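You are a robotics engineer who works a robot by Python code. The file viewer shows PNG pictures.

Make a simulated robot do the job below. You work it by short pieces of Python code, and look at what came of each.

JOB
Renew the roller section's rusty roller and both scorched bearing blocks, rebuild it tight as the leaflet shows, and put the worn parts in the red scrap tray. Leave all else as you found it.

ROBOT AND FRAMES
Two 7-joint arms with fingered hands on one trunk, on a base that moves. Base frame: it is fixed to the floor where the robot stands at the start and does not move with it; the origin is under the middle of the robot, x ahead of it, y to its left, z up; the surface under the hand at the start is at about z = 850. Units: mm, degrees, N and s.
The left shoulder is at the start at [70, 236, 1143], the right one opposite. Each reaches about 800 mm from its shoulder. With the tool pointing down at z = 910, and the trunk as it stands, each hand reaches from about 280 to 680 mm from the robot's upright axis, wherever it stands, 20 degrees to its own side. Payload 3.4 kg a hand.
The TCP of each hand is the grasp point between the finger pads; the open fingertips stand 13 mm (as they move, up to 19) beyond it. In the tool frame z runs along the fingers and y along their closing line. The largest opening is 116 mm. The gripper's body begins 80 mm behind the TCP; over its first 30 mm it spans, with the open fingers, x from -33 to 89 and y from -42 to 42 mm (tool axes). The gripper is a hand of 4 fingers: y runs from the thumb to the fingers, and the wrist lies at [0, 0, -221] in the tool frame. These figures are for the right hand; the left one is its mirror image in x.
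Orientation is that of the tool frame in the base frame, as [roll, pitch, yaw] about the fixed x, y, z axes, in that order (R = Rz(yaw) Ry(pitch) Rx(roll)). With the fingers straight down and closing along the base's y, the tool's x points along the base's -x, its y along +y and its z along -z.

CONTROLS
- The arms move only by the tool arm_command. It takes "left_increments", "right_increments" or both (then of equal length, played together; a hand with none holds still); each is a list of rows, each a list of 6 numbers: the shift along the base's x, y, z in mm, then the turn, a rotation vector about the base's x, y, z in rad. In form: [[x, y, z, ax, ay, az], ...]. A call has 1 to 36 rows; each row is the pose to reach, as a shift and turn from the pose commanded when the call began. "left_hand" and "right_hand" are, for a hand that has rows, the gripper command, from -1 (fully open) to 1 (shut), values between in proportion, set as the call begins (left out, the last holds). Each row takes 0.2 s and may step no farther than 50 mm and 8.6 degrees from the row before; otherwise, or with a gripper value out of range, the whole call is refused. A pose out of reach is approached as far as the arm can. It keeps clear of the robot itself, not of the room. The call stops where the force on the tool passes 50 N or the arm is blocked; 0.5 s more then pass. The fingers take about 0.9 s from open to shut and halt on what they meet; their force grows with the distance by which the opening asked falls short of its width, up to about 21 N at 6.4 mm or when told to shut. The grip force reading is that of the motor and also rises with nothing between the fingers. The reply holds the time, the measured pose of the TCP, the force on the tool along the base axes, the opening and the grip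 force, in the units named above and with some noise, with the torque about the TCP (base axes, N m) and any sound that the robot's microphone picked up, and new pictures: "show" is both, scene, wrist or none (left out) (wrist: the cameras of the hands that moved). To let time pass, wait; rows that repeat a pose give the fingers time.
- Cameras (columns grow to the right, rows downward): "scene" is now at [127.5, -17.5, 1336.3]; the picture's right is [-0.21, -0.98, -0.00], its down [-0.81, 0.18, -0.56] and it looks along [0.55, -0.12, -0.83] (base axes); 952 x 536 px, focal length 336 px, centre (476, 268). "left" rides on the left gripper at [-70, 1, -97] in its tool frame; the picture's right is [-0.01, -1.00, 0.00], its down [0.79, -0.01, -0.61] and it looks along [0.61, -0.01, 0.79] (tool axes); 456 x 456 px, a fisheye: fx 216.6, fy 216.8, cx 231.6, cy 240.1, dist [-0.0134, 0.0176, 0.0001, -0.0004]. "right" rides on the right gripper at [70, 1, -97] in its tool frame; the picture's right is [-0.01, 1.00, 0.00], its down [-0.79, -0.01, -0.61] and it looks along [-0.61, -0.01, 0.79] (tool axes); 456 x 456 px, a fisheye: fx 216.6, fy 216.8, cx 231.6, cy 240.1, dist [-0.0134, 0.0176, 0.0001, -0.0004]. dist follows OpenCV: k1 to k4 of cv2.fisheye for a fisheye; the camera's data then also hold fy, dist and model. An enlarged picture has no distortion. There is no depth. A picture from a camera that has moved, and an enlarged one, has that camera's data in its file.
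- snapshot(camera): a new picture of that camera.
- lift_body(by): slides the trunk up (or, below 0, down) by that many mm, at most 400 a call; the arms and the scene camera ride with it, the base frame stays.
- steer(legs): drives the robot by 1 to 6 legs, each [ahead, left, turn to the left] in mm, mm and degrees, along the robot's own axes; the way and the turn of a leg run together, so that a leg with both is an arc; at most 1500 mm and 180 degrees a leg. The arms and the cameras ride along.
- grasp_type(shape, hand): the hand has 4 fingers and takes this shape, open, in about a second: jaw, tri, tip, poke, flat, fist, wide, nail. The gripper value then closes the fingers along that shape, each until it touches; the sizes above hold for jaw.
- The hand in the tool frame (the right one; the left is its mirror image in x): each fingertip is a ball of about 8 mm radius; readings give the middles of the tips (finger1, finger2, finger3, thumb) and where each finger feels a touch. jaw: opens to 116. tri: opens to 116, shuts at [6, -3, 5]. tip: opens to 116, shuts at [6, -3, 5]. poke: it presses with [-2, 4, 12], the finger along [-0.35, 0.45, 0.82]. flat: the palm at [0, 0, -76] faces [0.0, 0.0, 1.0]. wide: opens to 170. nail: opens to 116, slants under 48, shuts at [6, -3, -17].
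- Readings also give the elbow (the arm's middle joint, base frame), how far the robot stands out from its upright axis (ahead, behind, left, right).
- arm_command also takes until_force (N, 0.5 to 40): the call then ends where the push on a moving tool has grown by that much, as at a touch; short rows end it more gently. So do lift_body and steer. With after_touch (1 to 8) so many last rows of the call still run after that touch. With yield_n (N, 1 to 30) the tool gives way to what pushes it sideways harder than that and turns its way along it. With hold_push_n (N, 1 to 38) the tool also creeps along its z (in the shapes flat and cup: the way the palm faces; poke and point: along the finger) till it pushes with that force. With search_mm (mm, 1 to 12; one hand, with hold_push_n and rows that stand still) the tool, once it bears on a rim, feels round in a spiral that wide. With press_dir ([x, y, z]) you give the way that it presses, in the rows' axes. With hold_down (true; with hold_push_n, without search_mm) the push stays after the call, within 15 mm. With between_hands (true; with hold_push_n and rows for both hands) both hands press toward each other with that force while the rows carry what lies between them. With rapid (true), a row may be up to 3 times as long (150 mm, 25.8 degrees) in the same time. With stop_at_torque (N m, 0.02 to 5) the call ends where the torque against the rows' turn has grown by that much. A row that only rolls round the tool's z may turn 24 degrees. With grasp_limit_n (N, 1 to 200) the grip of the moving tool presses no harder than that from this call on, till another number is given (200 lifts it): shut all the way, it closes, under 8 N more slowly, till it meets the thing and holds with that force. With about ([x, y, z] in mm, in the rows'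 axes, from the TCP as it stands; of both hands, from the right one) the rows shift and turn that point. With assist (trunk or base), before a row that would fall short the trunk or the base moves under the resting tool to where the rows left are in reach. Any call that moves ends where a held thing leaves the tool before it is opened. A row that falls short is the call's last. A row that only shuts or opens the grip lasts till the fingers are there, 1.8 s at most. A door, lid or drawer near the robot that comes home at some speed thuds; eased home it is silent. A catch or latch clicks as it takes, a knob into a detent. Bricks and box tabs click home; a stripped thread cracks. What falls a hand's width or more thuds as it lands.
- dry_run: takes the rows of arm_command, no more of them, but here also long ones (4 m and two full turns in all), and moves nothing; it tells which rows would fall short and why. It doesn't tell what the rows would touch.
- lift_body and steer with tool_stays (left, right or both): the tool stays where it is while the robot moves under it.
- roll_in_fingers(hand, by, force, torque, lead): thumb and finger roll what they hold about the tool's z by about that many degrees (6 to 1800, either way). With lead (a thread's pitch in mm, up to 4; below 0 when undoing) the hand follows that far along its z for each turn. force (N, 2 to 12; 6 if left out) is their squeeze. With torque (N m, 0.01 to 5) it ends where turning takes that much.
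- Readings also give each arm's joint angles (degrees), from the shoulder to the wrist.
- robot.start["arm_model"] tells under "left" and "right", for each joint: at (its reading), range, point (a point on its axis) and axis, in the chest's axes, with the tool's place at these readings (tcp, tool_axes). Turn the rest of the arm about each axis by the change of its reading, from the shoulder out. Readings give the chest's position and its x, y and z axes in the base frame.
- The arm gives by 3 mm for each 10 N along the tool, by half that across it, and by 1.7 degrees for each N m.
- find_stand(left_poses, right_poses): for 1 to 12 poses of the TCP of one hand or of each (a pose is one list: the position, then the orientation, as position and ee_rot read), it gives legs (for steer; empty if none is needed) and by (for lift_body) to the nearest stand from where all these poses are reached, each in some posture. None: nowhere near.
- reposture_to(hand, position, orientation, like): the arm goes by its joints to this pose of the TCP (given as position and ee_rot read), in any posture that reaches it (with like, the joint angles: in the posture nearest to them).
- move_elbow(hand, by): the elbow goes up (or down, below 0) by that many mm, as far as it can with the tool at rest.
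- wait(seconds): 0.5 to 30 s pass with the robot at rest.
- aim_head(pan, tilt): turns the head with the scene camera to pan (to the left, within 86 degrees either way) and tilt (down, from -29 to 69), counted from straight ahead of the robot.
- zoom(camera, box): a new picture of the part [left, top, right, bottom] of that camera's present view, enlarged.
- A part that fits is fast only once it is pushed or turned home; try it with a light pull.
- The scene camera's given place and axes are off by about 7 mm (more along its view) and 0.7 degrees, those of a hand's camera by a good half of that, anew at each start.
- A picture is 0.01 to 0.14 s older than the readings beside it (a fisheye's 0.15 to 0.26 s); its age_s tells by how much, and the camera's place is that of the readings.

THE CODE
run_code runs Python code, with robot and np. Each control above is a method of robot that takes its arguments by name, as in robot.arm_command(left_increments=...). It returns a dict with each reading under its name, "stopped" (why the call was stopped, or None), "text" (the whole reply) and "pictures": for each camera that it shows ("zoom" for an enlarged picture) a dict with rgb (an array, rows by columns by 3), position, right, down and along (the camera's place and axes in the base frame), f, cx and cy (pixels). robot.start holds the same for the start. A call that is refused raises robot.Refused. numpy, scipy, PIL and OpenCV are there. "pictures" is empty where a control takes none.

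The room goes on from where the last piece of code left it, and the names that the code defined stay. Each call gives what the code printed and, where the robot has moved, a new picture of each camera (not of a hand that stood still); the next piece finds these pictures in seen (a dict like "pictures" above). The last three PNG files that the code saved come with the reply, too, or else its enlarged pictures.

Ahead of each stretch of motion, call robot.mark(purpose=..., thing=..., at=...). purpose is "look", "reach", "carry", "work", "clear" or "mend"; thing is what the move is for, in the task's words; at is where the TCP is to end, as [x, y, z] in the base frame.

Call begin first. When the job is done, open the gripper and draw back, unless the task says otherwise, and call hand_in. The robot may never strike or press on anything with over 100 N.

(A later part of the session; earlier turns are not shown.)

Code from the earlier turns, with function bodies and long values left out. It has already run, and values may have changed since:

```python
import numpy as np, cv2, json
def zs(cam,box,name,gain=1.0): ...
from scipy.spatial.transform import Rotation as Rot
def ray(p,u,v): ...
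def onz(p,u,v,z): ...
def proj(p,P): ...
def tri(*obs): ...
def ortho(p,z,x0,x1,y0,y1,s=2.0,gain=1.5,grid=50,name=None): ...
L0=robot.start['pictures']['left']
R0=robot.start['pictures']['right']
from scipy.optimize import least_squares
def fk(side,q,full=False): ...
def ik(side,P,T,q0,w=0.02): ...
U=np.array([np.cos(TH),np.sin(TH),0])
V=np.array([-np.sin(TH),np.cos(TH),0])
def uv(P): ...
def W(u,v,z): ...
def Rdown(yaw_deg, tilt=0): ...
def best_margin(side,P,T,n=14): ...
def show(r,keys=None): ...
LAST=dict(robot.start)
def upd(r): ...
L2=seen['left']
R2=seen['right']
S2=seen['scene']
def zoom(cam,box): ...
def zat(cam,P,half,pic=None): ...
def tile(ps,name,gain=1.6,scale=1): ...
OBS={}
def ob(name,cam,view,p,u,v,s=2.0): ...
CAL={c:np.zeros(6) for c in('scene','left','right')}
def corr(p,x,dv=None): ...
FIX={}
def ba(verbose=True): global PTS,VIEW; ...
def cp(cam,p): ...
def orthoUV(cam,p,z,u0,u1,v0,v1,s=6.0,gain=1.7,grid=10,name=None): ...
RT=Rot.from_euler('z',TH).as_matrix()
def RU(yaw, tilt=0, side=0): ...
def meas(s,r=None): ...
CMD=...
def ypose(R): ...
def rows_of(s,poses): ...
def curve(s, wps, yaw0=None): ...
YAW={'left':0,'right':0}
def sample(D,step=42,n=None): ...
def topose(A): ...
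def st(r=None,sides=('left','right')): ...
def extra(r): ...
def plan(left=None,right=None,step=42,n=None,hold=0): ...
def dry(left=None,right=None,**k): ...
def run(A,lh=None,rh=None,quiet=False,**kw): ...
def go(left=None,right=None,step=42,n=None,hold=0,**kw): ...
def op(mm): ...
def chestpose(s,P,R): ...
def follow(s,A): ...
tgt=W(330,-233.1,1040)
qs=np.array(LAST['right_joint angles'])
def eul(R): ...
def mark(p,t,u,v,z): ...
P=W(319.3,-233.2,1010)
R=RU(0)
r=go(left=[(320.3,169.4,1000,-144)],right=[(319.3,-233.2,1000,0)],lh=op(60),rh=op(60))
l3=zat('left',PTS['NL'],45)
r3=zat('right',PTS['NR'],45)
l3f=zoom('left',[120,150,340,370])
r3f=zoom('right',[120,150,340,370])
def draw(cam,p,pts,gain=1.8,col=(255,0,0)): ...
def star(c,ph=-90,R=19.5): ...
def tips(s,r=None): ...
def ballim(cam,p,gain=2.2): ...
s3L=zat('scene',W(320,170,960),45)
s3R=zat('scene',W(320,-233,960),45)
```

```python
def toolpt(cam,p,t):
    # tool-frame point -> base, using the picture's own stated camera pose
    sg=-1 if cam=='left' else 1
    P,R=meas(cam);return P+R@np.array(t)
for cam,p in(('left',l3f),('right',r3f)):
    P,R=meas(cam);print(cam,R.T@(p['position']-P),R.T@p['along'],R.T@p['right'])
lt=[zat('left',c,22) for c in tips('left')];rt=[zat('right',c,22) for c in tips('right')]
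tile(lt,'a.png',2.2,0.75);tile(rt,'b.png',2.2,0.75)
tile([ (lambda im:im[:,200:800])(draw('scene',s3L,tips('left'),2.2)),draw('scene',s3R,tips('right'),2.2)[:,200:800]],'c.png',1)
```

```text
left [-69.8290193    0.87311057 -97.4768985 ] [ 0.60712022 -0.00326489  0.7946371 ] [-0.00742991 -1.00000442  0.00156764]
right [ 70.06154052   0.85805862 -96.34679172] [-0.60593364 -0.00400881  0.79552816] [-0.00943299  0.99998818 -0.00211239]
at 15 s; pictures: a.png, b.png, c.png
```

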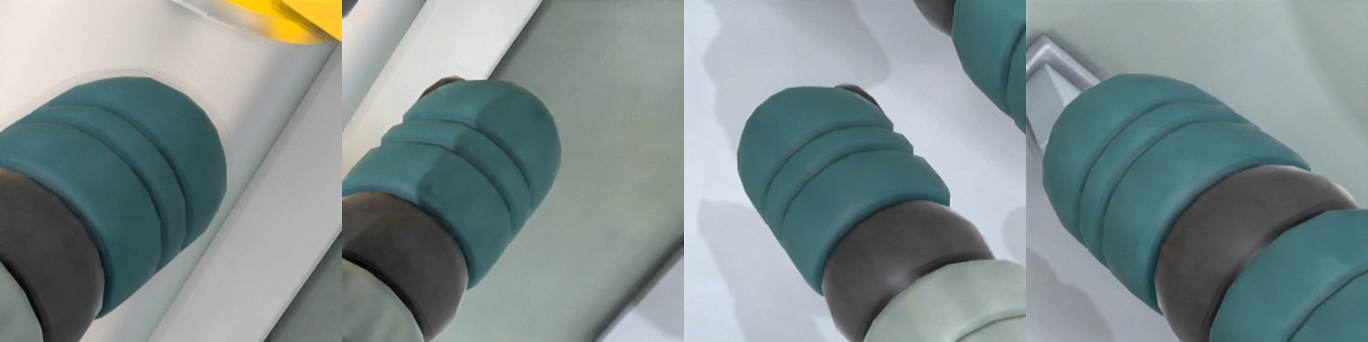

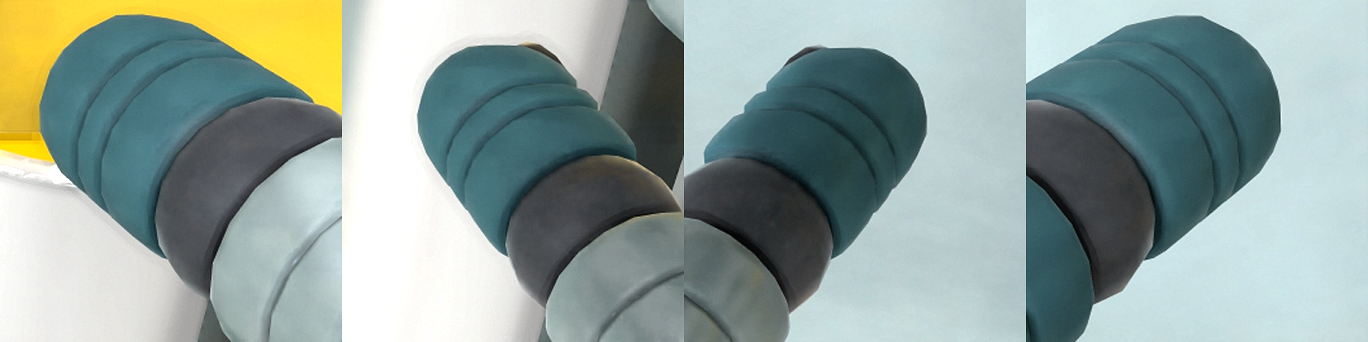

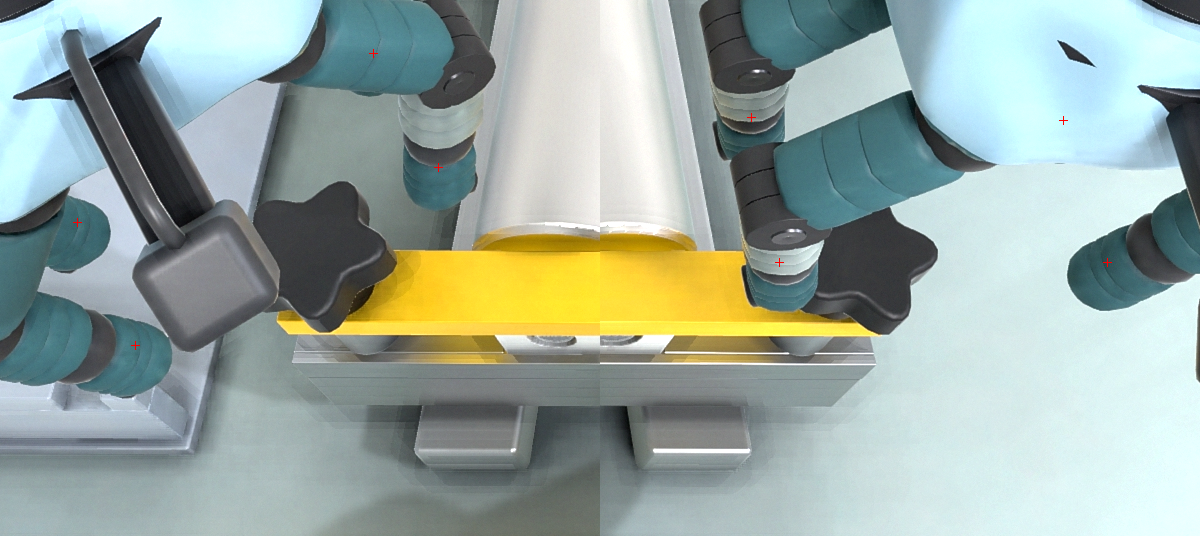

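```python
MNT={}
for s,sg in(('left',-1),('right',1)):
    al=np.array([-0.6065*sg,-0.0036,0.7951]);ri=np.array([-0.0085,sg*1.0,-0.002*sg]);al/=np.linalg.norm(al);ri-=al*(al@ri);ri/=np.linalg.norm(ri)
    MNT[s]=(np.array([70.0*sg,0.8,-97.0]),np.array([ri,np.cross(al,ri),al]).T)
def tcp_from(cam,p):
    A=np.array([p['right'],p['down'],p['along']]).T;u_,_,vt=np.linalg.svd(A);A=u_@vt
    R=A@MNT[cam][1].T;return np.array(p['position'])-R@MNT[cam][0],R
for cam,ps in(('left',[L0,L2,l3]),('right',[R0,R2,r3])):
    for p in ps:
        P,R=tcp_from(cam,p);print(cam,P.round(1),uv(P),ypose(R).round(2))
import inspect
src=None
def ba(verbose=True,only=None):
    global PTS,VIEW
    names=[n for n in OBS if n not in FIX];cams=['scene','left','right']
    views=sorted({(o[0],o[1]) for n in OBS for o in OBS[n]},key=str)
    X0=[]
    for n in names:
        X0.append(tri(*[(corr(o[2],CAL[o[0]]),o[3],o[4]) for o in OBS[n]])[0])
    x0=np.r_[np.concatenate([CAL[c] for c in cams]),np.zeros(6*len(views)),np.ravel(X0)]
    def un(x):
        C=dict(zip(cams,x[:18].reshape(3,6)));Vw=dict(zip(views,x[18:18+6*len(views)].reshape(-1,6)));P=dict(zip(names,x[18+6*len(views):].reshape(-1,3)));P.update(FIX);return C,Vw,P
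    def f(x,det=False):
        C,Vw,P=un(x);r=[];cache={}
        for n in OBS:
            for c,vw,p,u,v,s in OBS[n]:
                k=(id(p),vw)
                if k not in cache: cache[k]=corr(p,C[c],Vw[(c,vw)]*(vw!='own'))
                e=(proj(cache[k],P[n])-[u,v])
                if det and np.abs(e).max()>2*s: print('  big',n,c,vw,e.round(1))
                r+=list(e/s)
        r+=list(C['scene']/[4,4,6,.45,.45,.45])+list(C['left']/[2.5,2.5,3.5,.3,.3,.3])+list(C['right']/[2.5,2.5,3.5,.3,.3,.3])
        for k in views: r+=list(Vw[k]/[.5,.5,.5,.05,.05,.05])
        return np.array(r)
    s=least_squares(f,x0,loss='soft_l1',f_scale=1.5,x_scale='jac',max_nfev=20)
    C,VIEW,PTS=un(s.x);CAL.update(C);f(s.x,True)
    if verbose:
        print('cost',s.cost,len(s.fun))
        for c in cams: print(c,C[c].round(2))
        for n in (only or names): print(n,uv(PTS[n]))
        print({k:v[:3].round(1).tolist() for k,v in VIEW.items()})
nomL=[(-18.8,37.85,5),(18.8,37.85,5),(18.8,-37.85,5),(-18.8,-37.85,5)];nomR=[(-a,b,c) for a,b,c in nomL]
for cam,p,nom,px in(('left',l3f,nomL,[(145,149),(173,273),(451,275),(476,150)]),('right',r3f,nomR,[(1121-638,135),(1096-638,266),(816-638,266),(785-638,137)])):
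    P,R=tcp_from(cam,p)
    for i,(t,c) in enumerate(zip(nom,px)):
        FIX[f'tip{cam}{i}']=P+R@np.array(t);ob(f'tip{cam}{i}',cam,'own',p,c[0]/1.4,c[1]/1.4,2.5)
for n,p,u,v in[('tipleft0',s3L,639,174),('tipleft2',s3L,275,234),('tipleft3',s3L,336,359),('tipright0',s3R,383,276),('tipright3',s3R,702,276)]: ob(n,'scene',3,p,u,v,5)
ob('NL','scene',3,s3L,519,254,3);ob('NR','scene',3,s3R,467,253,4);ob('railNL','scene',3,s3L,492,362);ob('railNR','scene',3,s3R,476,364);ob('nbarLn','scene',3,s3L,478,320)
ob('NL','left',3,l3,281/1.4,334/1.4,3);ob('railNL','left',3,l3,453/1.4,177/1.4,3);ob('nbarLn','left',3,l3,431/1.4,252/1.4,3)
ob('NR','right',3,r3,(957-638)/1.4,318/1.4,3);ob('railNR','right',3,r3,(809-638)/1.4,58/1.4,3)
ba()
```

```text
left [ 487.7   12.1 1088. ] [ 442.1  206.4 1088. ] [ 2.362e+01 -6.000e-02  1.000e-02]
left [ 444.6 -214.9 1187.6] [ 493.4  -18.9 1187.6] [ 0.33 -0.09 -0.06]
left [ 360.9   27.7 1001.5] [ 319.6  169.9 1001.5] [-1.4376e+02  0.0000e+00 -9.0000e-02]
right [ 385.7 -295.4 1082.2] [ 471.7 -116.2 1082.2] [23.54 -0.1  -0.03]
right [ 228.6 -456.8 1182.5] [ 392.4 -327.1 1182.5] [ 0.26 -0.08 -0.06]
right [ 199.1 -342.2  999.9] [ 319.4 -233.9  999.9] [ 0.15  0.16 -0.09]
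  big NL scene 3 [-6.3 -3.4]
cost 28.28064747428601 262
scene [ -5.19  -0.28 -11.68  -0.11   0.22   0.18]
left [ 3.78  1.31 -1.37 -0.43 -0.11 -0.15]
right [ 2.02  4.64  2.36  0.15 -0.2  -0.11]
NL [322.2 169.2 960.4]
FL [593.8 168.  962.3]
NR [ 320.3 -232.   960.4]
FR [ 594.6 -233.3  959.1]
wbNL [ 488.7 -465.1  851.5]
wbNR [ 469.7 -487.3  851.1]
wtFL [ 501.1 -476.4  878.9]
wtFR [ 481.7 -498.2  879.2]
wtNR [ 469.7 -488.2  878.9]
leafc [ 657.2 -239.3  855.8]
leafi [ 660.6 -248.3  861.8]
fbarLn [583.9 183.2 935.9]
fbarRn [ 584.5 -249.   931.8]
nbarLn [313.  184.5 935.3]
nbarLf [330.7 184.6 932.8]
bbNL [748.5 256.5 850.5]
bbNR [759.1 229.  850.2]
btFL [760.3 260.7 881.3]
btFR [771.1 233.2 880.8]
railNL [311.7 189.6 906. ]
railNR [ 310.4 -251.5  905.3]
railFRn [ 581.9 -252.6  906.2]
{('left', 'own'): [-0.0, 0.0, 0.0], ('left', 0): [0.1, -0.0, 0.0], ('left', 2): [-0.1, 0.1, -0.2], ('left', 3): [-0.2, -0.0, 0.0], ('right', 'own'): [0.0, -0.0, -0.0], ('right', 0): [-0.2, 0.0, -0.0], ('right', 2): [0.4, -0.2, 0.1], ('right', 3): [-0.2, 0.0, 0.0], ('scene', 0): [-0.3, -0.1, -0.0], ('scene', 2): [0.2, 0.1, 0.0], ('scene', 3): [0.0, -0.1, -0.0]}
at 15 s; pictures: none, as the robot has not moved
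```

```python
def sync(s,p=None):
    p=p or robot.snapshot(camera=s)['pictures'][s]
    P,R=tcp_from(s,p);CMD[s]=[P,R];return uv(P),ypose(R).round(2)
def true(s):
    P,R=tcp_from(s,robot.snapshot(camera=s)['pictures'][s]);return uv(P),ypose(R).round(2)
print(sync('left'),sync('right'))
KN={'NL':np.array([322.2,169.2]),'NR':np.array([320.3,-232.0]),'FL':np.array([593.8,168.0]),'FR':np.array([594.6,-233.3])}
mark("reach","near star knobs",322.2,169.2,958.5)
r=go(left=[(*KN['NL'],958.5,-144)],right=[(*KN['NR'],958.5,0)],step=22,lh=op(48),rh=op(48))
print(true('left'),true('right'))
def cur(s):
    P,R=CMD[s];y=ypose(R);y[0]+=360*round((YAW[s]-y[0])/360);return np.r_[P@U,P@V,P[2],y]
def still(sides,n=3,**kw): return run({s:np.array([cur(s)]*n) for s in sides},**kw)
r=still(['left','right'],3,lh=1,rh=1)
print(r['left_fingertips'],r['right_fingertips']);print(true('left'),true('right'))
print(r['text'])
```

```text
(array([ 319.6,  169.9, 1001.5]), array([-1.4376e+02,  0.0000e+00, -9.0000e-02])) (array([ 319.4, -233.9,  999.9]), array([ 0.15,  0.16, -0.09]))
  > left joints allow a turn about the tool's z of: [10.0, -330.0]
  > right joints allow a turn about the tool's z of: [10.0, -330.0]
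L uvz [321.7 168.6 957.4] ypr [-1.444e+02 -0.000e+00 -1.000e-01] err [-0.5 -0.6 -1.1] F [-0.4 -0.1 -0.5] T [-0.03  0.03 -0.02] open 46.2 gf 0.0 q [  78   68  -91  140 -102   85 -162]
R uvz [ 321.  -232.2  958.7] ypr [-0.1 -0.  -0. ] err [ 0.7 -0.2  0.2] F [ 0.2 -0.  -0.6] T [ 0.    0.02 -0.01] open 45.9 gf 0.0 q [  71   69  -85  140 -104   88  162]
(array([322.9, 167.7, 958.7]), array([-1.4445e+02, -7.0000e-02,  5.0000e-02])) (array([ 319.6, -233.5,  960. ]), array([-0.07, -0.01, -0.09]))
  > left_mean force: [-0.15, 0.91, 0.01]
  > left_touch: [[-14.1, 5.1, -1.0], [13.6, 15.3, 3.3], [16.2, -7.7, 3.9], [-16.1, -6.4, 2.7]]
  > right_mean force: [-0.51, -0.02, -0.07]
  > right_touch: [[13.8, 4.0, 0.0], [-13.1, 17.7, 2.7], [-15.8, -6.1, 3.7], [14.1, -5.8, 2.2]]
  > left joints allow a turn about the tool's z of: [10.0, -330.0]
  > right joints allow a turn about the tool's z of: [10.0, -330.0]
L uvz [321.7 169.8 956.5] ypr [-1.442e+02 -1.000e-01 -1.000e-01] err [-0.5  0.6 -2. ] F [-3.   3.2  0.1] T [ 0.02 -0.02  0.07] open 13.4 gf 21.1 q [  78   68  -91  140 -103   85 -162]
R uvz [ 320.5 -231.9  957.7] ypr [-0.4 -0.1 -0.2] err [ 0.2  0.1 -0.8] F [-0.9 -2.9 -0.4] T [-0.02 -0.1  -0.02] open 11.6 gf 19.8 q [  71   69  -85  140 -104   87  162]
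[[-18.6, 5.1, 1.5], [18.6, 15.1, 3.7], [19.4, -10.9, 3.4], [-18.6, -11.2, 3.4]] [[19.3, 4.8, 2.8], [-18.6, 18.9, 2.6], [-19.1, -10.9, 4.1], [20.1, -8.7, 2.9]]
(array([320.5, 170.7, 956.5]), array([-1.4421e+02, -2.0000e-02,  5.0000e-02])) (array([ 319.2, -234.3,  959.2]), array([-0.49,  0.04, -0.21]))
time_s: 18.1
left_position: [362.8, 26.8, 956.5]
left_ee_rot: [180.0, 0.1, 12.2]
left_wrist_force: [-1.5, 4.1, 0.1]
left_mean force: [-0.15, 0.91, 0.01]
left_torque: [0.01, -0.03, 0.07]
left_opening: 13.4
left_grasp_force: 21.1
left_shape: tri
left_fingertips: [[-18.6, 5.1, 1.5], [18.6, 15.1, 3.7], [19.4, -10.9, 3.4], [-18.6, -11.2, 3.4]]
left_touch: [[-14.1, 5.1, -1.0], [13.6, 15.3, 3.3], [16.2, -7.7, 3.9], [-16.1, -6.4, 2.7]]
left_joint angles: [77.7, 68.1, -91.3, 139.7, -102.8, 85.3, -162.4]
left_elbow: [361.6, 329.5, 1209.5]
right_position: [200.9, -340.8, 957.7]
right_ee_rot: [-179.8, -0.1, 156.0]
right_wrist_force: [-2.0, -2.3, -0.4]
right_mean force: [-0.51, -0.02, -0.07]
right_torque: [-0.06, -0.08, -0.02]
right_opening: 11.6
right_grasp_force: 19.8
right_shape: jaw
right_fingertips: [[19.3, 4.8, 2.8], [-18.6, 18.9, 2.6], [-19.1, -10.9, 4.1], [20.1, -8.7, 2.9]]
right_touch: [[13.8, 4.0, 0.0], [-13.1, 17.7, 2.7], [-15.8, -6.1, 3.7], [14.1, -5.8, 2.2]]
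right_joint angles: [71.2, 68.9, -84.8, 140.5, -103.8, 87.4, 162.3]
right_elbow: [-23.0, -547.4, 1200.9]
left joints allow a turn about the tool's z of: [10.0, -330.0]
right joints allow a turn about the tool's z of: [10.0, -330.0]
trunk travel left (down, up): [-743.0, 197.0]
robot x, y, heading: [-8.9, -29.7, -23.7]
stands out: [372.0, 263.0, 539.0, 540.0]
chest position: [-6.0, -31.5, 1237.7]
chest axes: [[0.9182, -0.396, -0.0015], [0.396, 0.9182, -0.0004], [0.0016, -0.0003, 1.0]]
head pan, tilt: [0.0, 56.1]
at 18 s; pictures: scene, right, left
```

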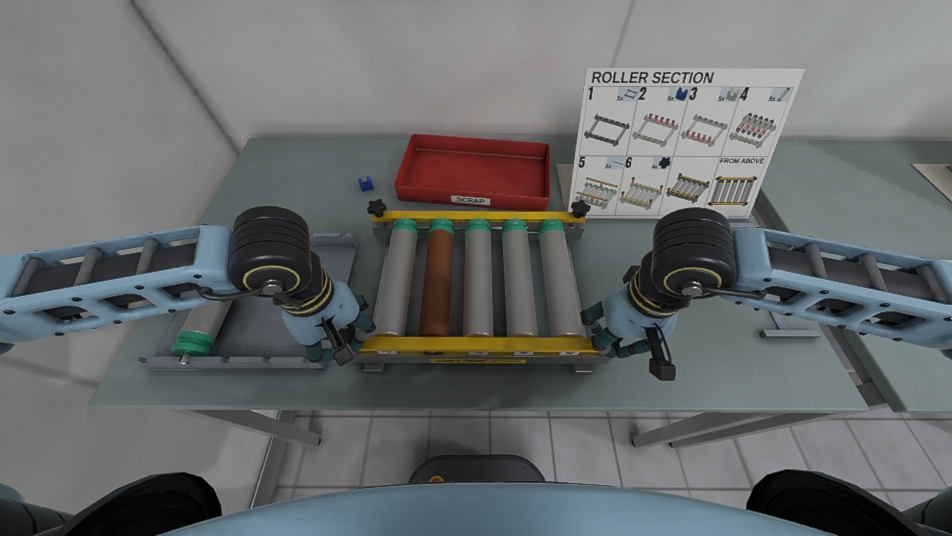

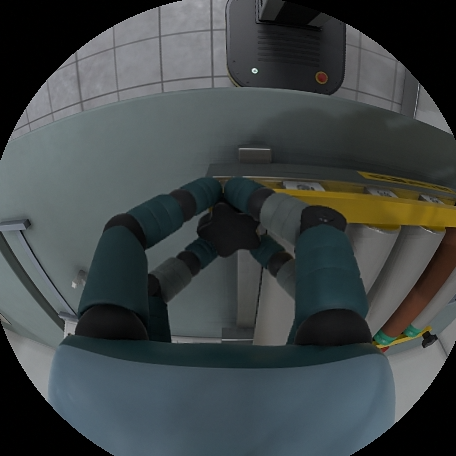

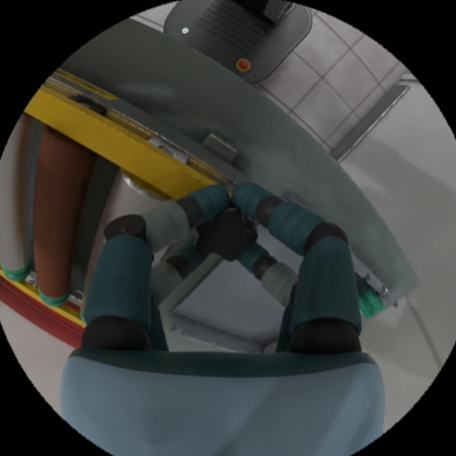

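```python
l4=zoom('left',[175,165,295,285]);r4=zoom('right',[175,165,295,285])
tile([draw('left',l4,[W(*KN['NL'],960.4)],3),draw('right',r4,[W(*KN['NR'],960.4)],3)],'a.png',1,1.4)
s4L=zat('scene',W(320,170,960),45);s4R=zat('scene',W(320,-233,960),45)
tile([s4L['rgb'][:,200:800],s4R['rgb'][:,200:800]],'b.png',2)
```

```text
at 18 s; pictures: a.png, b.png
```

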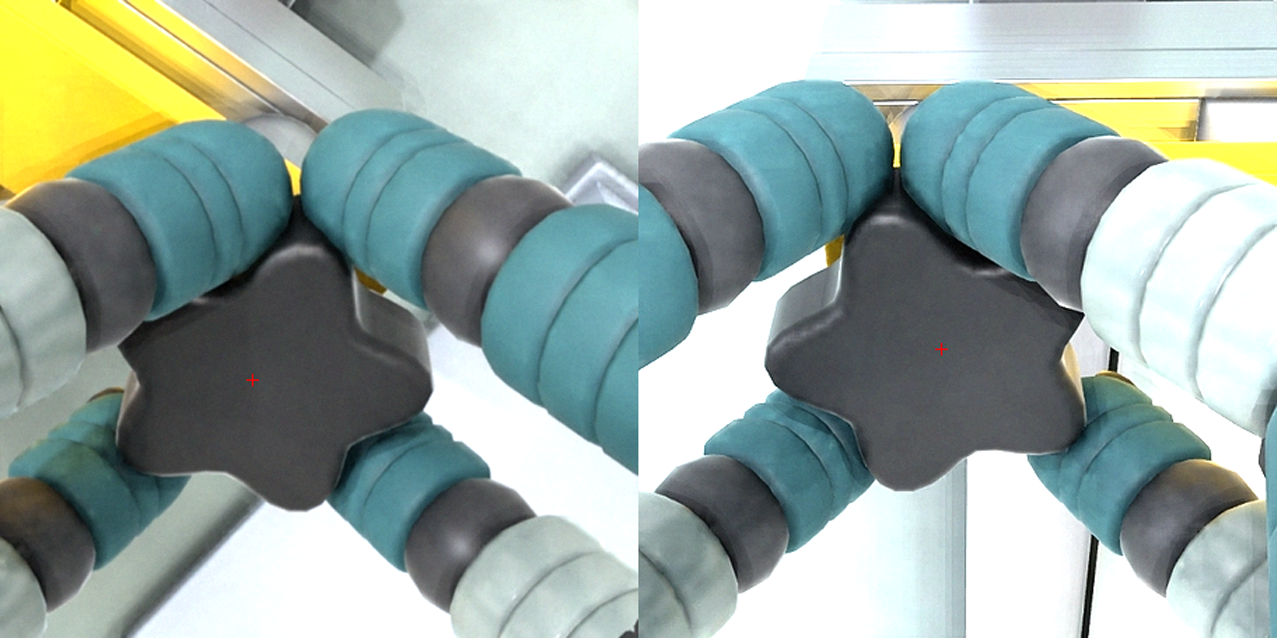

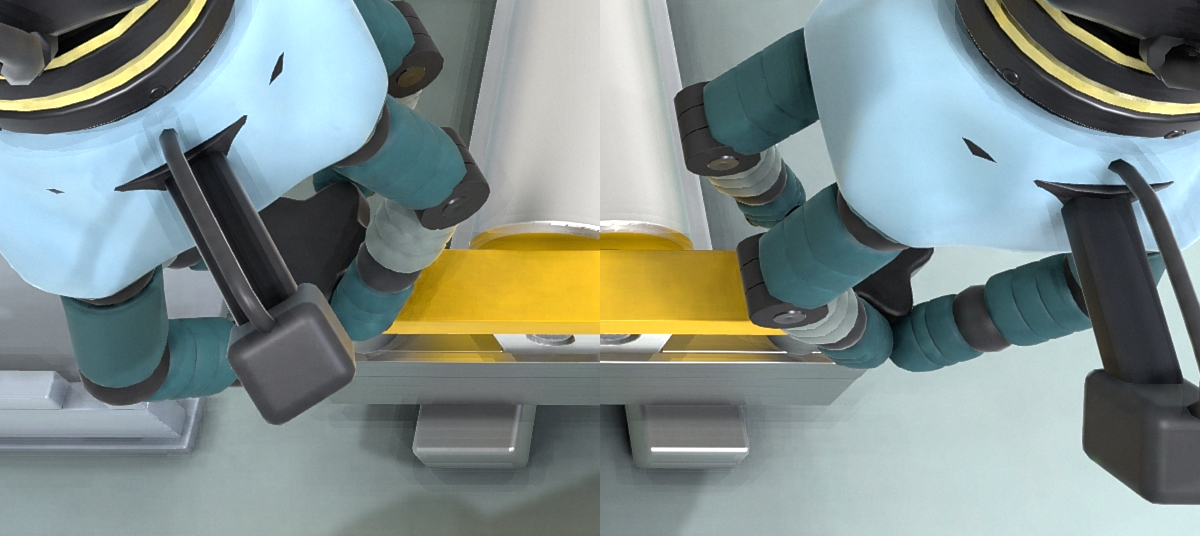

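```python
def toolcam(cam,p):
    q=dict(p);q['position']=MNT[cam][0].copy();q['right'],q['down'],q['along']=MNT[cam][1].T
    return corr(q,CAL[cam])
print(onz(toolcam('left',l4),266/1.4,380/1.4,-2.5),onz(toolcam('right',r4),287/1.4,352/1.4,-1.5))
def spin(sides,deg,dz=0,n=None,first=None,**kw):
    n=n or int(np.ceil(abs(deg)/23.9))
    fr=np.arange(1,n+1)/n if first is None else np.array(first)/deg
    A={}
    for s in sides:
        c=cur(s);A[s]=np.array([c+np.array([0,0,dz*f,deg*f,0,0]) for f in fr])
    return run(A,**kw)
mark("work","near star knobs (unscrew)",322.2,169.2,958.5)
r=spin(['left','right'],24,0.1,n=4)
print(r['left_fingertips'],r['right_fingertips'])
l5=zoom('left',[175,165,295,285]);r5=zoom('right',[175,165,295,285]);tile([l5,r5],'a.png',3,1.2)
```

```text
[ 1.64742327  0.64752781 -2.5       ] [-1.30723249  0.5647513  -1.5       ]
  > left_touch: [[-14.3, 6.5, -2.1], [15.1, 14.5, 3.7], [17.2, -6.4, 3.5], [-15.0, -6.6, 3.0]]
  > right_touch: [[13.9, 3.0, 1.1], [-13.4, 16.2, 3.1], [-16.3, -5.5, 3.6], [14.8, -6.2, 1.7]]
  > left joints allow a turn about the tool's z of: [30.0, -310.0]
  > right joints allow a turn about the tool's z of: [30.0, -310.0]
L uvz [321.  169.9 957.1] ypr [-1.207e+02 -5.000e-01  1.000e-01] err [-1.2  0.7 -1.5] F [-3.1  1.9 -0.4] T [ 0.07 -0.03 -0.02] open 12.9 gf 21.2 q [  79   68  -92  140 -102   85 -139]
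R uvz [ 320.6 -233.6  956.9] ypr [23.8  0.1  0.2] err [ 0.3 -1.6 -1.7] F [ 3.1 -5.6  0.6] T [ 0.01 -0.1  -0.06] open 12.0 gf 20.4 q [  71   69  -84  140 -104   88  138]
[[-19.6, 4.5, 0.3], [19.4, 15.8, 2.2], [19.1, -10.9, 2.7], [-18.6, -11.2, 3.4]] [[18.9, 2.6, 2.0], [-18.6, 17.4, 3.3], [-19.1, -10.0, 4.1], [18.6, -9.5, 2.0]]
at 19 s; pictures: scene, right, left, a.png
```

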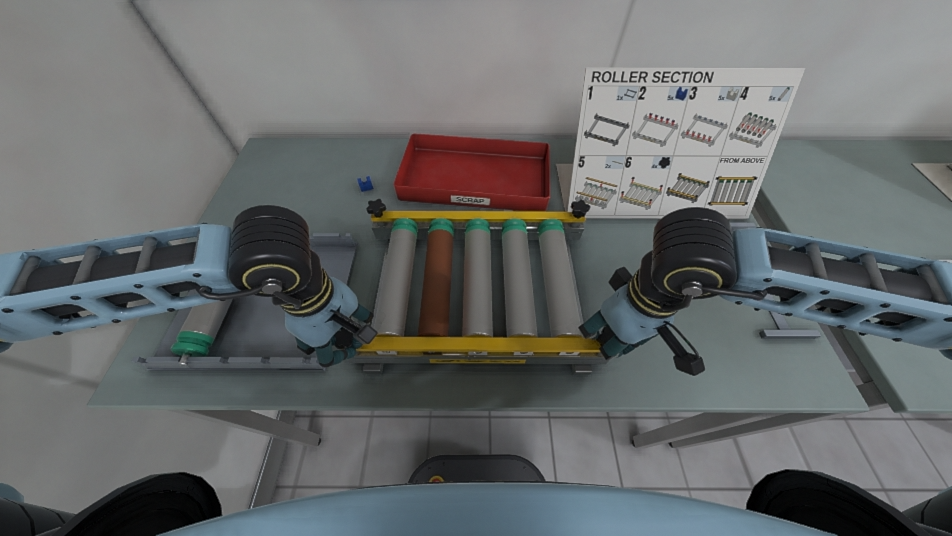

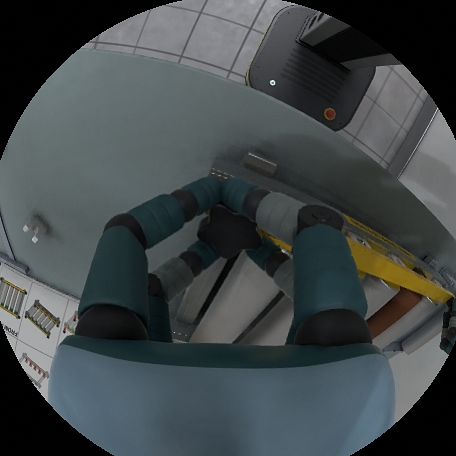

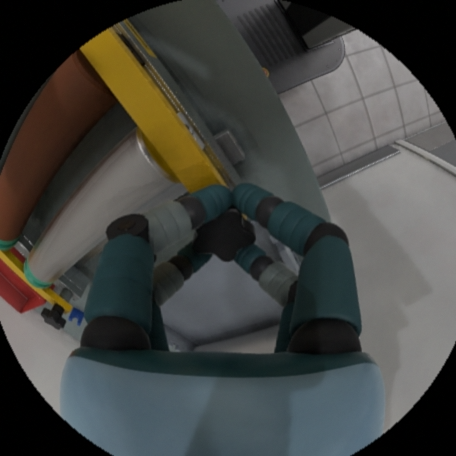

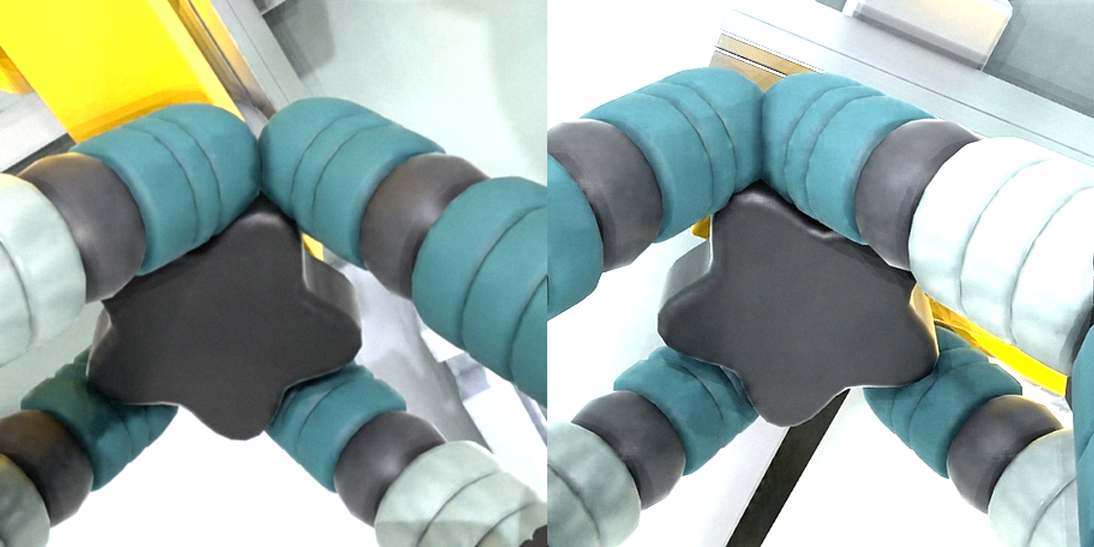

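```python
ECC={'left':np.array([1.5,0.5,0]),'right':np.array([-1.3,0.5,0])}
def spin(sides,deg,dz=0,n=None,hold=0,ecc=True,**kw):
    n=n or int(np.ceil(abs(deg)/23.9));fr=np.r_[np.arange(1,n+1)/n,np.ones(hold)]
    A={}
    for s in sides:
        c=cur(s);e=ECC[s]*ecc;rows=[]
        for f in fr:
            a=c+np.array([0,0,dz*f,deg*f,0,0]);d=RT.T@(RU(*c[3:])@e-RU(*a[3:])@e);a[:2]+=d[:2];rows.append(a)
        A[s]=np.array(rows)
    return run(A,**kw)
try:
    r=spin(['left','right'],264,1.5,n=12,hold=2)
except robot.Refused as e: print(e)
l5=zoom('left',[175,165,295,285]);r5=zoom('right',[175,165,295,285]);tile([l5,r5],'a.png',3,1.2)
```

```text
> left_mean force: [10.14, -0.57, -0.3]
  > left_touch: [[-15.3, 5.0, -1.3], [14.2, 11.4, 0.2], [16.6, -3.5, 2.8], [-17.1, -4.6, 1.8]]
  > right_mean force: [-5.43, 2.63, -0.1]
  > right_touch: [[14.0, 2.3, 0.4], [-14.3, 14.8, 3.3], [-16.3, -6.2, 3.9], [15.6, -5.9, 2.2]]
  > left joints allow a turn about the tool's z of: [290.0, -50.0]
  > right joints allow a turn about the tool's z of: [290.0, -40.0]
L uvz [324.7 173.8 958.6] ypr [143.9  -0.2   0.4] err [ 2.2  2.3 -1.5] F [ 9.2  4.5 -0.1] T [ 0.11  0.1  -0.01] open 9.9 gf 21.0 q [  72   68  -84  139 -103   88  125]
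R uvz [ 319.1 -227.1  957.7] ypr [-72.5  -0.2  -0.2] err [-1.3  2.8 -2.4] F [-5.7  0.7 -1. ] T [-0.11 -0.02 -0.05] open 11.3 gf 20.9 q [  81   68  -94  141 -102   85 -124]
at 23 s; pictures: scene, right, left, a.png
```

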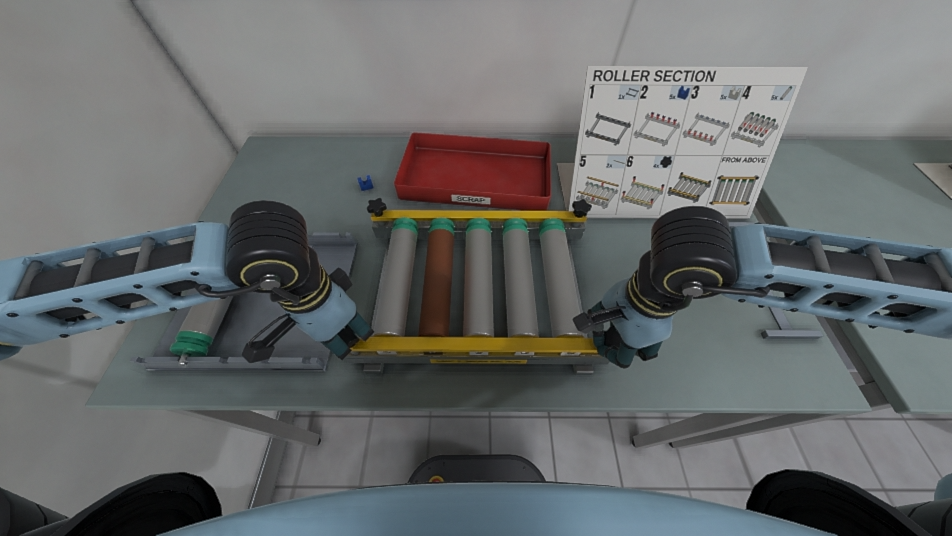

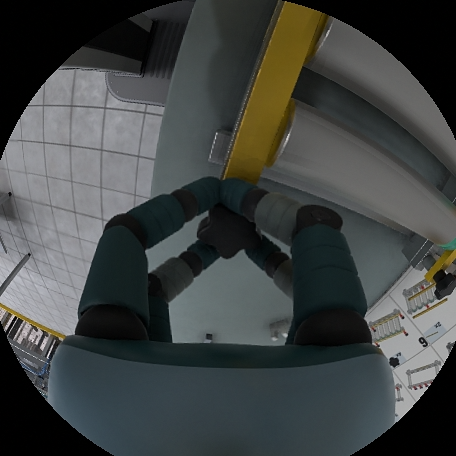

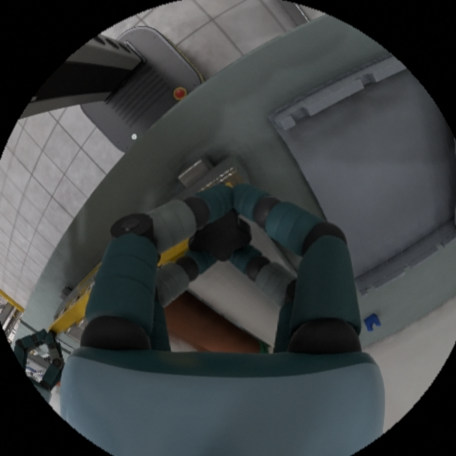

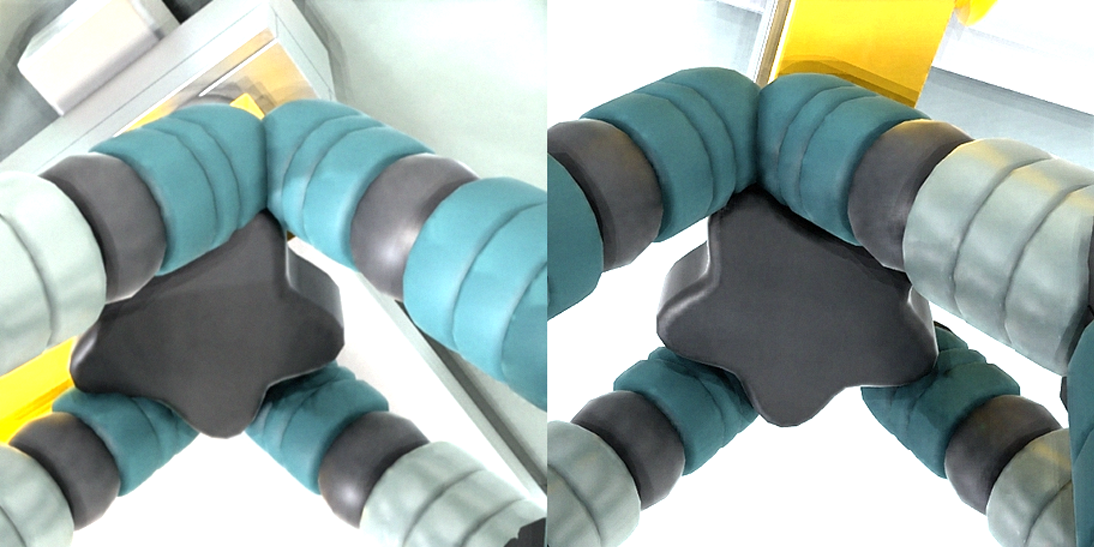

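```python
def rewind(tg,opening=42):
    # tg: side -> (u,v,z,yaw)
    n=max(int(np.ceil(abs(t[3]-cur(s)[3])/23.9)) for s,t in tg.items());A={}
    for s,t in tg.items():
        c=cur(s);e=np.r_[t,0,0];A[s]=np.array([c]+[c+(e-c)*f for f in np.arange(1,n+1)/n])
    return run(A,lh=op(opening) if 'left' in tg else None,rh=op(opening) if 'right' in tg else None)
mark("work","near star knobs (unscrew)",322.2,169.2,961)
r=rewind({'left':(*KN['NL'],961.5,-126),'right':(*KN['NR'],961.5,18)})
l6=zoom('left',[175,165,295,285]);r6=zoom('right',[175,165,295,285]);tile([l6,r6],'a.png',3,1.4)
s6L=zat('scene',W(320,170,960),45);s6R=zat('scene',W(320,-233,960),45)
tile([s6L['rgb'][:,200:800],s6R['rgb'][:,200:800]],'b.png',2)
```

```text
> left joints allow a turn about the tool's z of: [20.0, -310.0]
  > right joints allow a turn about the tool's z of: [30.0, -310.0]
L uvz [321.1 170.1 961.4] ypr [-1.263e+02  1.000e-01  1.000e-01] err [-1.1  0.9 -0.1] F [-0.7 -0.2  0.1] T [ 0.   -0.01  0.01] open 41.8 gf 0.0 q [  78   68  -90  140 -102   86 -144]
R uvz [ 319.7 -231.9  962.5] ypr [17.8 -0.1 -0. ] err [-0.6  0.1  1. ] F [-0.4 -0.1  0.2] T [ 0.02 -0.   -0.01] open 41.8 gf 0.1 q [  71   68  -84  141 -103   88  144]
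at 28 s; pictures: scene, right, left, a.png, b.png
```

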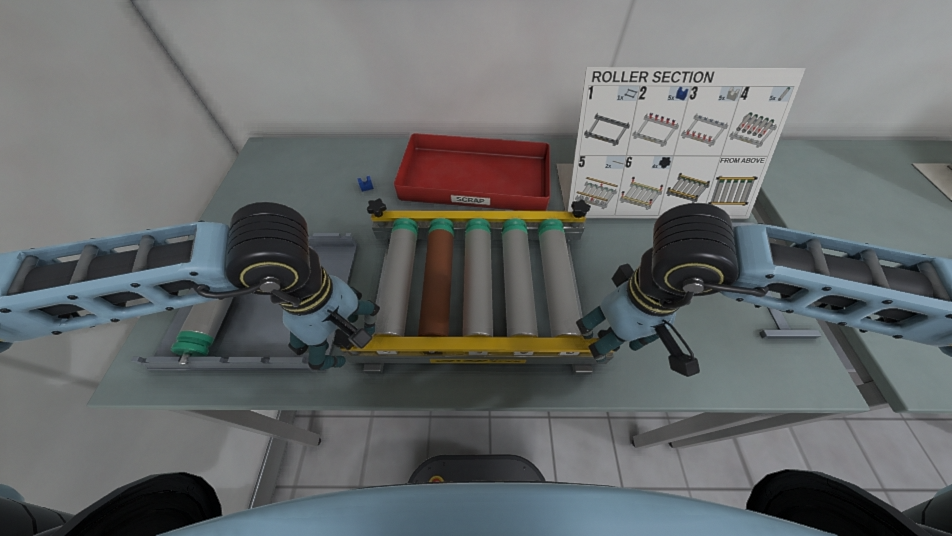

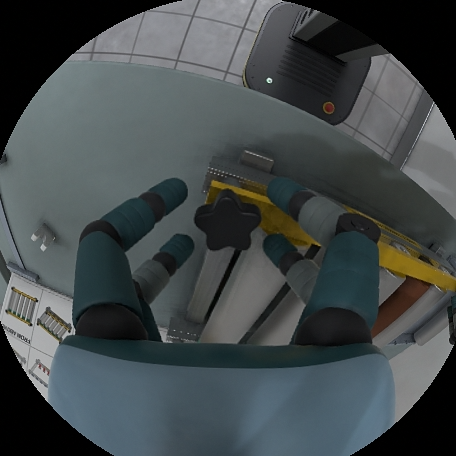

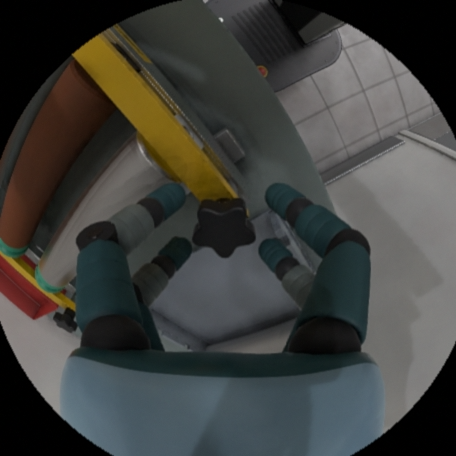

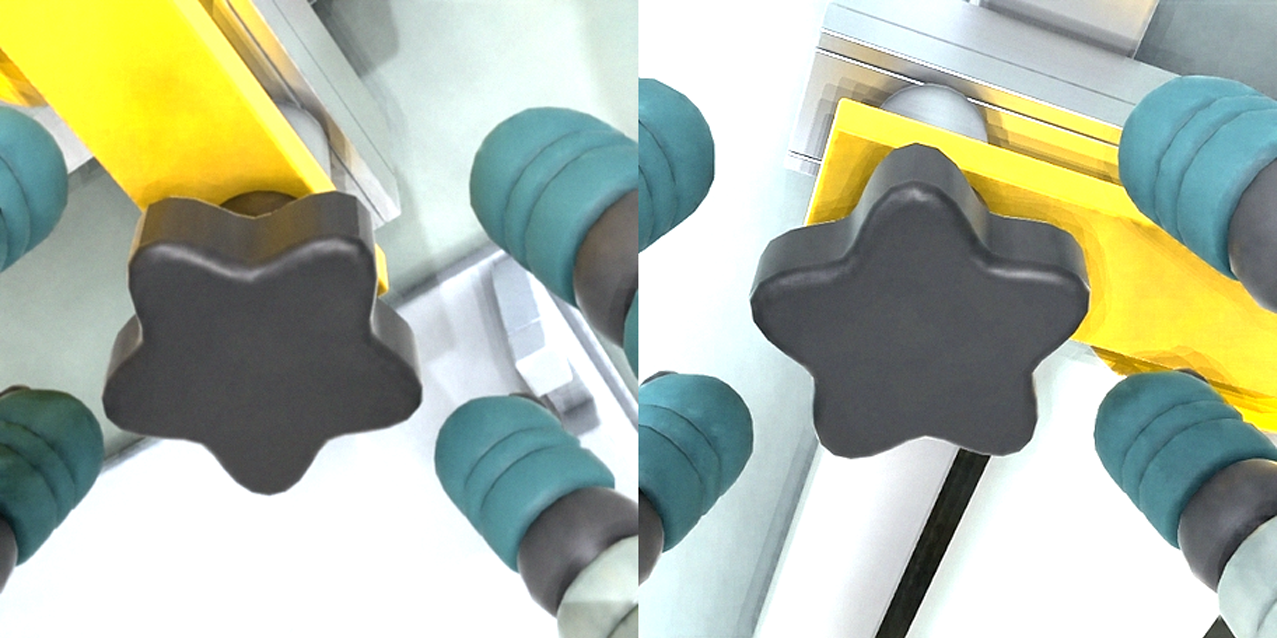

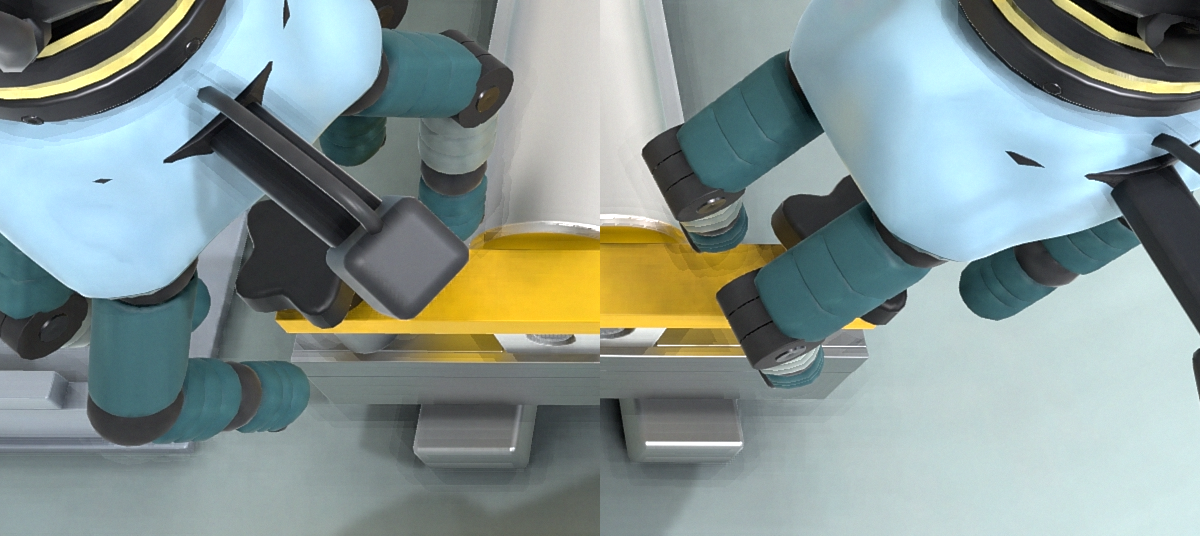

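```python
print(uv(onz(cp('scene',s6L),491,361,905.7)),uv(onz(cp('scene',s6R),466,358,905.7)),uv(onz(cp('scene',s4R),476,364,905.7)))
for z in(0,-1,-2,-3): print(z,onz(toolcam('left',l6),259/1.4,358/1.4,z).round(1),onz(toolcam('right',r6),284/1.4,325/1.4,z).round(1))
# knob width in the tool frame as a depth cue
for cam,p,a,b in(('left',l6,(104,403),(423,398)),('right',r6,(751-638,300),(1089-638,297))):
    print([round(float(np.linalg.norm(onz(toolcam(cam,p),a[0]/1.4,a[1]/1.4,z)-onz(toolcam(cam,p),b[0]/1.4,b[1]/1.4,z))),2) for z in(1,-1,-3)])
def shift_vs(ref,now,z,u0,u1,v0,v1,s=3.0):
    a=cv2.cvtColor(orthoUV('scene',ref,z,u0,u1,v0,v1,s=s,grid=0),cv2.COLOR_RGB2GRAY).astype(np.float32)
    b=cv2.cvtColor(orthoUV('scene',now,z,u0-10,u1+10,v0-10,v1+10,s=s,grid=0),cv2.COLOR_RGB2GRAY).astype(np.float32)
    m=cv2.matchTemplate(b,a,cv2.TM_CCOEFF_NORMED);_,mx,_,l=cv2.minMaxLoc(m)
    return np.array([10-l[1]/s,10-l[0]/s]).round(1),round(mx,2)
now=seen['scene']
for n,a in dict(label=(880,290,325,-130,60),footL=(862,270,310,110,170),footR=(862,270,310,-230,-170),rack=(885,290,330,420,540),blue=(865,735,790,215,275),FL=(955,570,620,140,195),FR=(955,570,620,-260,-205),tray=(880,690,730,-80,40)).items(): print(n,shift_vs(S2,now,*a))
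```

```text
[311.9 190.1 905.7] [ 309.9 -250.3  905.7] [ 309.9 -251.5  905.7]
0 [0.4 1.5 0. ] [1.2 0.3 0. ]
-1 [-0.3  1.5 -1. ] [ 1.9  0.3 -1. ]
-2 [-1.   1.4 -2. ] [ 2.5  0.3 -2. ]
-3 [-1.7  1.4 -3. ] [ 3.2  0.3 -3. ]
[37.54, 36.79, 36.04]
[36.44, 35.71, 34.97]
label (array([0. , 0.3]), 0.78)
footL (array([-0.3, -0.7]), 0.69)
footR (array([-0.3,  0.3]), 0.93)
rack (array([0., 0.]), 0.92)
blue (array([0., 0.]), 0.99)
FL (array([0., 0.]), 0.99)
FR (array([0., 0.]), 0.98)
tray (array([0.3, 0.3]), 0.96)
at 28 s; pictures: none, as the robot has not moved
```

```python
def nudge(s,du=0,dv=0,dz=0,dyaw=0):
    # the hand truly stands this much off its tracked command: correct the record
    CMD[s][0]=CMD[s][0]+W(du,dv,dz);CMD[s][1]=Rot.from_euler('z',dyaw,degrees=True).as_matrix()@CMD[s][1]
nudge('left',-0.9,0.7,-0.3)
A={'left':np.array([[*KN['NL'],961,-126,0,0]]*3),'right':np.array([[*KN['NR'],961,18,0,0]]*3)}
r=run(A,lh=1,rh=1,grasp_limit_n=12)
print(r['left_fingertips'],r['right_fingertips'])
l7=zoom('left',[175,165,295,285]);r7=zoom('right',[175,165,295,285]);tile([l7,r7],'a.png',3,1.2)
ECC={'left':np.zeros(3),'right':np.zeros(3)}
if all(len(r.get(s+'_touch',[]))>=3 and min(t[1] for t in r[s+'_fingertips'][:2])>7 for s in('left','right')):
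    r=spin(['left','right'],288,2.2,n=13,hold=2)
    print(r['left_fingertips'],r['right_fingertips'])
    l8=zoom('left',[175,165,295,285]);r8=zoom('right',[175,165,295,285]);tile([l8,r8],'b.png',3,1.2)
```

```text
> left_mean force: [0.01, 0.08, 0.03]
  > left_touch: [[-12.7, 13.1, 5.3], [12.0, 14.0, 3.8], -, [-15.1, -10.9, 5.1]]
  > right_mean force: [-0.09, -0.2, 0.02]
  > right_touch: [-, [-15.8, 12.9, 4.7], [-15.3, -11.8, 5.3], -]
  > left joints allow a turn about the tool's z of: [20.0, -310.0]
  > right joints allow a turn about the tool's z of: [30.0, -310.0]
L uvz [322.5 168.4 961.1] ypr [-1.262e+02 -1.000e-01  1.000e-01] err [ 0.3 -0.8  0.1] F [-1.   0.2  0.5] T [ 0.02  0.03 -0.02] open 14.1 gf 0.0 q [  78   68  -90  140 -102   86 -144]
R uvz [ 319.6 -231.8  962.3] ypr [17.7 -0.1 -0. ] err [-0.7  0.2  1.3] F [0.8 0.8 0.4] T [ 0.02 -0.04  0.01] open 15.0 gf 0.1 q [  71   68  -84  141 -103   88  144]
[[-18.9, 17.8, 5.0], [19.1, 15.0, 4.9], [18.9, -16.8, 5.0], [-19.0, -16.2, 5.2]] [[18.5, 17.8, 4.1], [-20.3, 20.4, 4.6], [-18.7, -17.5, 5.0], [19.2, -14.4, 4.7]]
  > left_mean force: [-0.84, 3.39, -1.43]
  > left_touch: [[-13.7, 11.0, 4.2], [15.6, 4.8, 4.8], [17.0, -6.1, 4.3], [-14.8, -12.3, 4.0]]
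  > right_mean force: [1.0, 2.73, -2.37]
  > right_touch: [[15.6, 6.8, 5.0], [-16.4, 11.8, 3.0], [-15.2, -13.3, 3.5], [16.9, -1.5, 3.8]]
  > left joints allow a turn about the tool's z of: [310.0, -30.0]
  > right joints allow a turn about the tool's z of: [310.0, -30.0]
L uvz [321.4 169.  961.7] ypr [161.8  -0.   -0. ] err [-0.8 -0.2 -1.5] F [-2.2  3.8 -0.8] T [-0.01 -0.05 -0.07] open 13.0 gf 11.7 q [  73   68  -85  140 -102   88  144]
R uvz [ 320.8 -229.5  960.6] ypr [-54.   -0.    0.4] err [ 0.5  2.5 -2.6] F [-1.   2.7 -1.8] T [ 0.02 -0.02  0.  ] open 8.4 gf 12.0 q [  82   69  -94  141 -101   85 -143]
[[-19.4, 14.6, 4.0], [19.8, 9.7, 5.0], [19.5, -10.9, 4.7], [-18.7, -14.8, 4.4]] [[19.3, 11.5, 5.5], [-19.6, 16.5, 3.7], [-18.5, -17.1, 4.0], [19.0, -6.2, 3.2]]
at 33 s; pictures: scene, right, left, a.png, b.png
```

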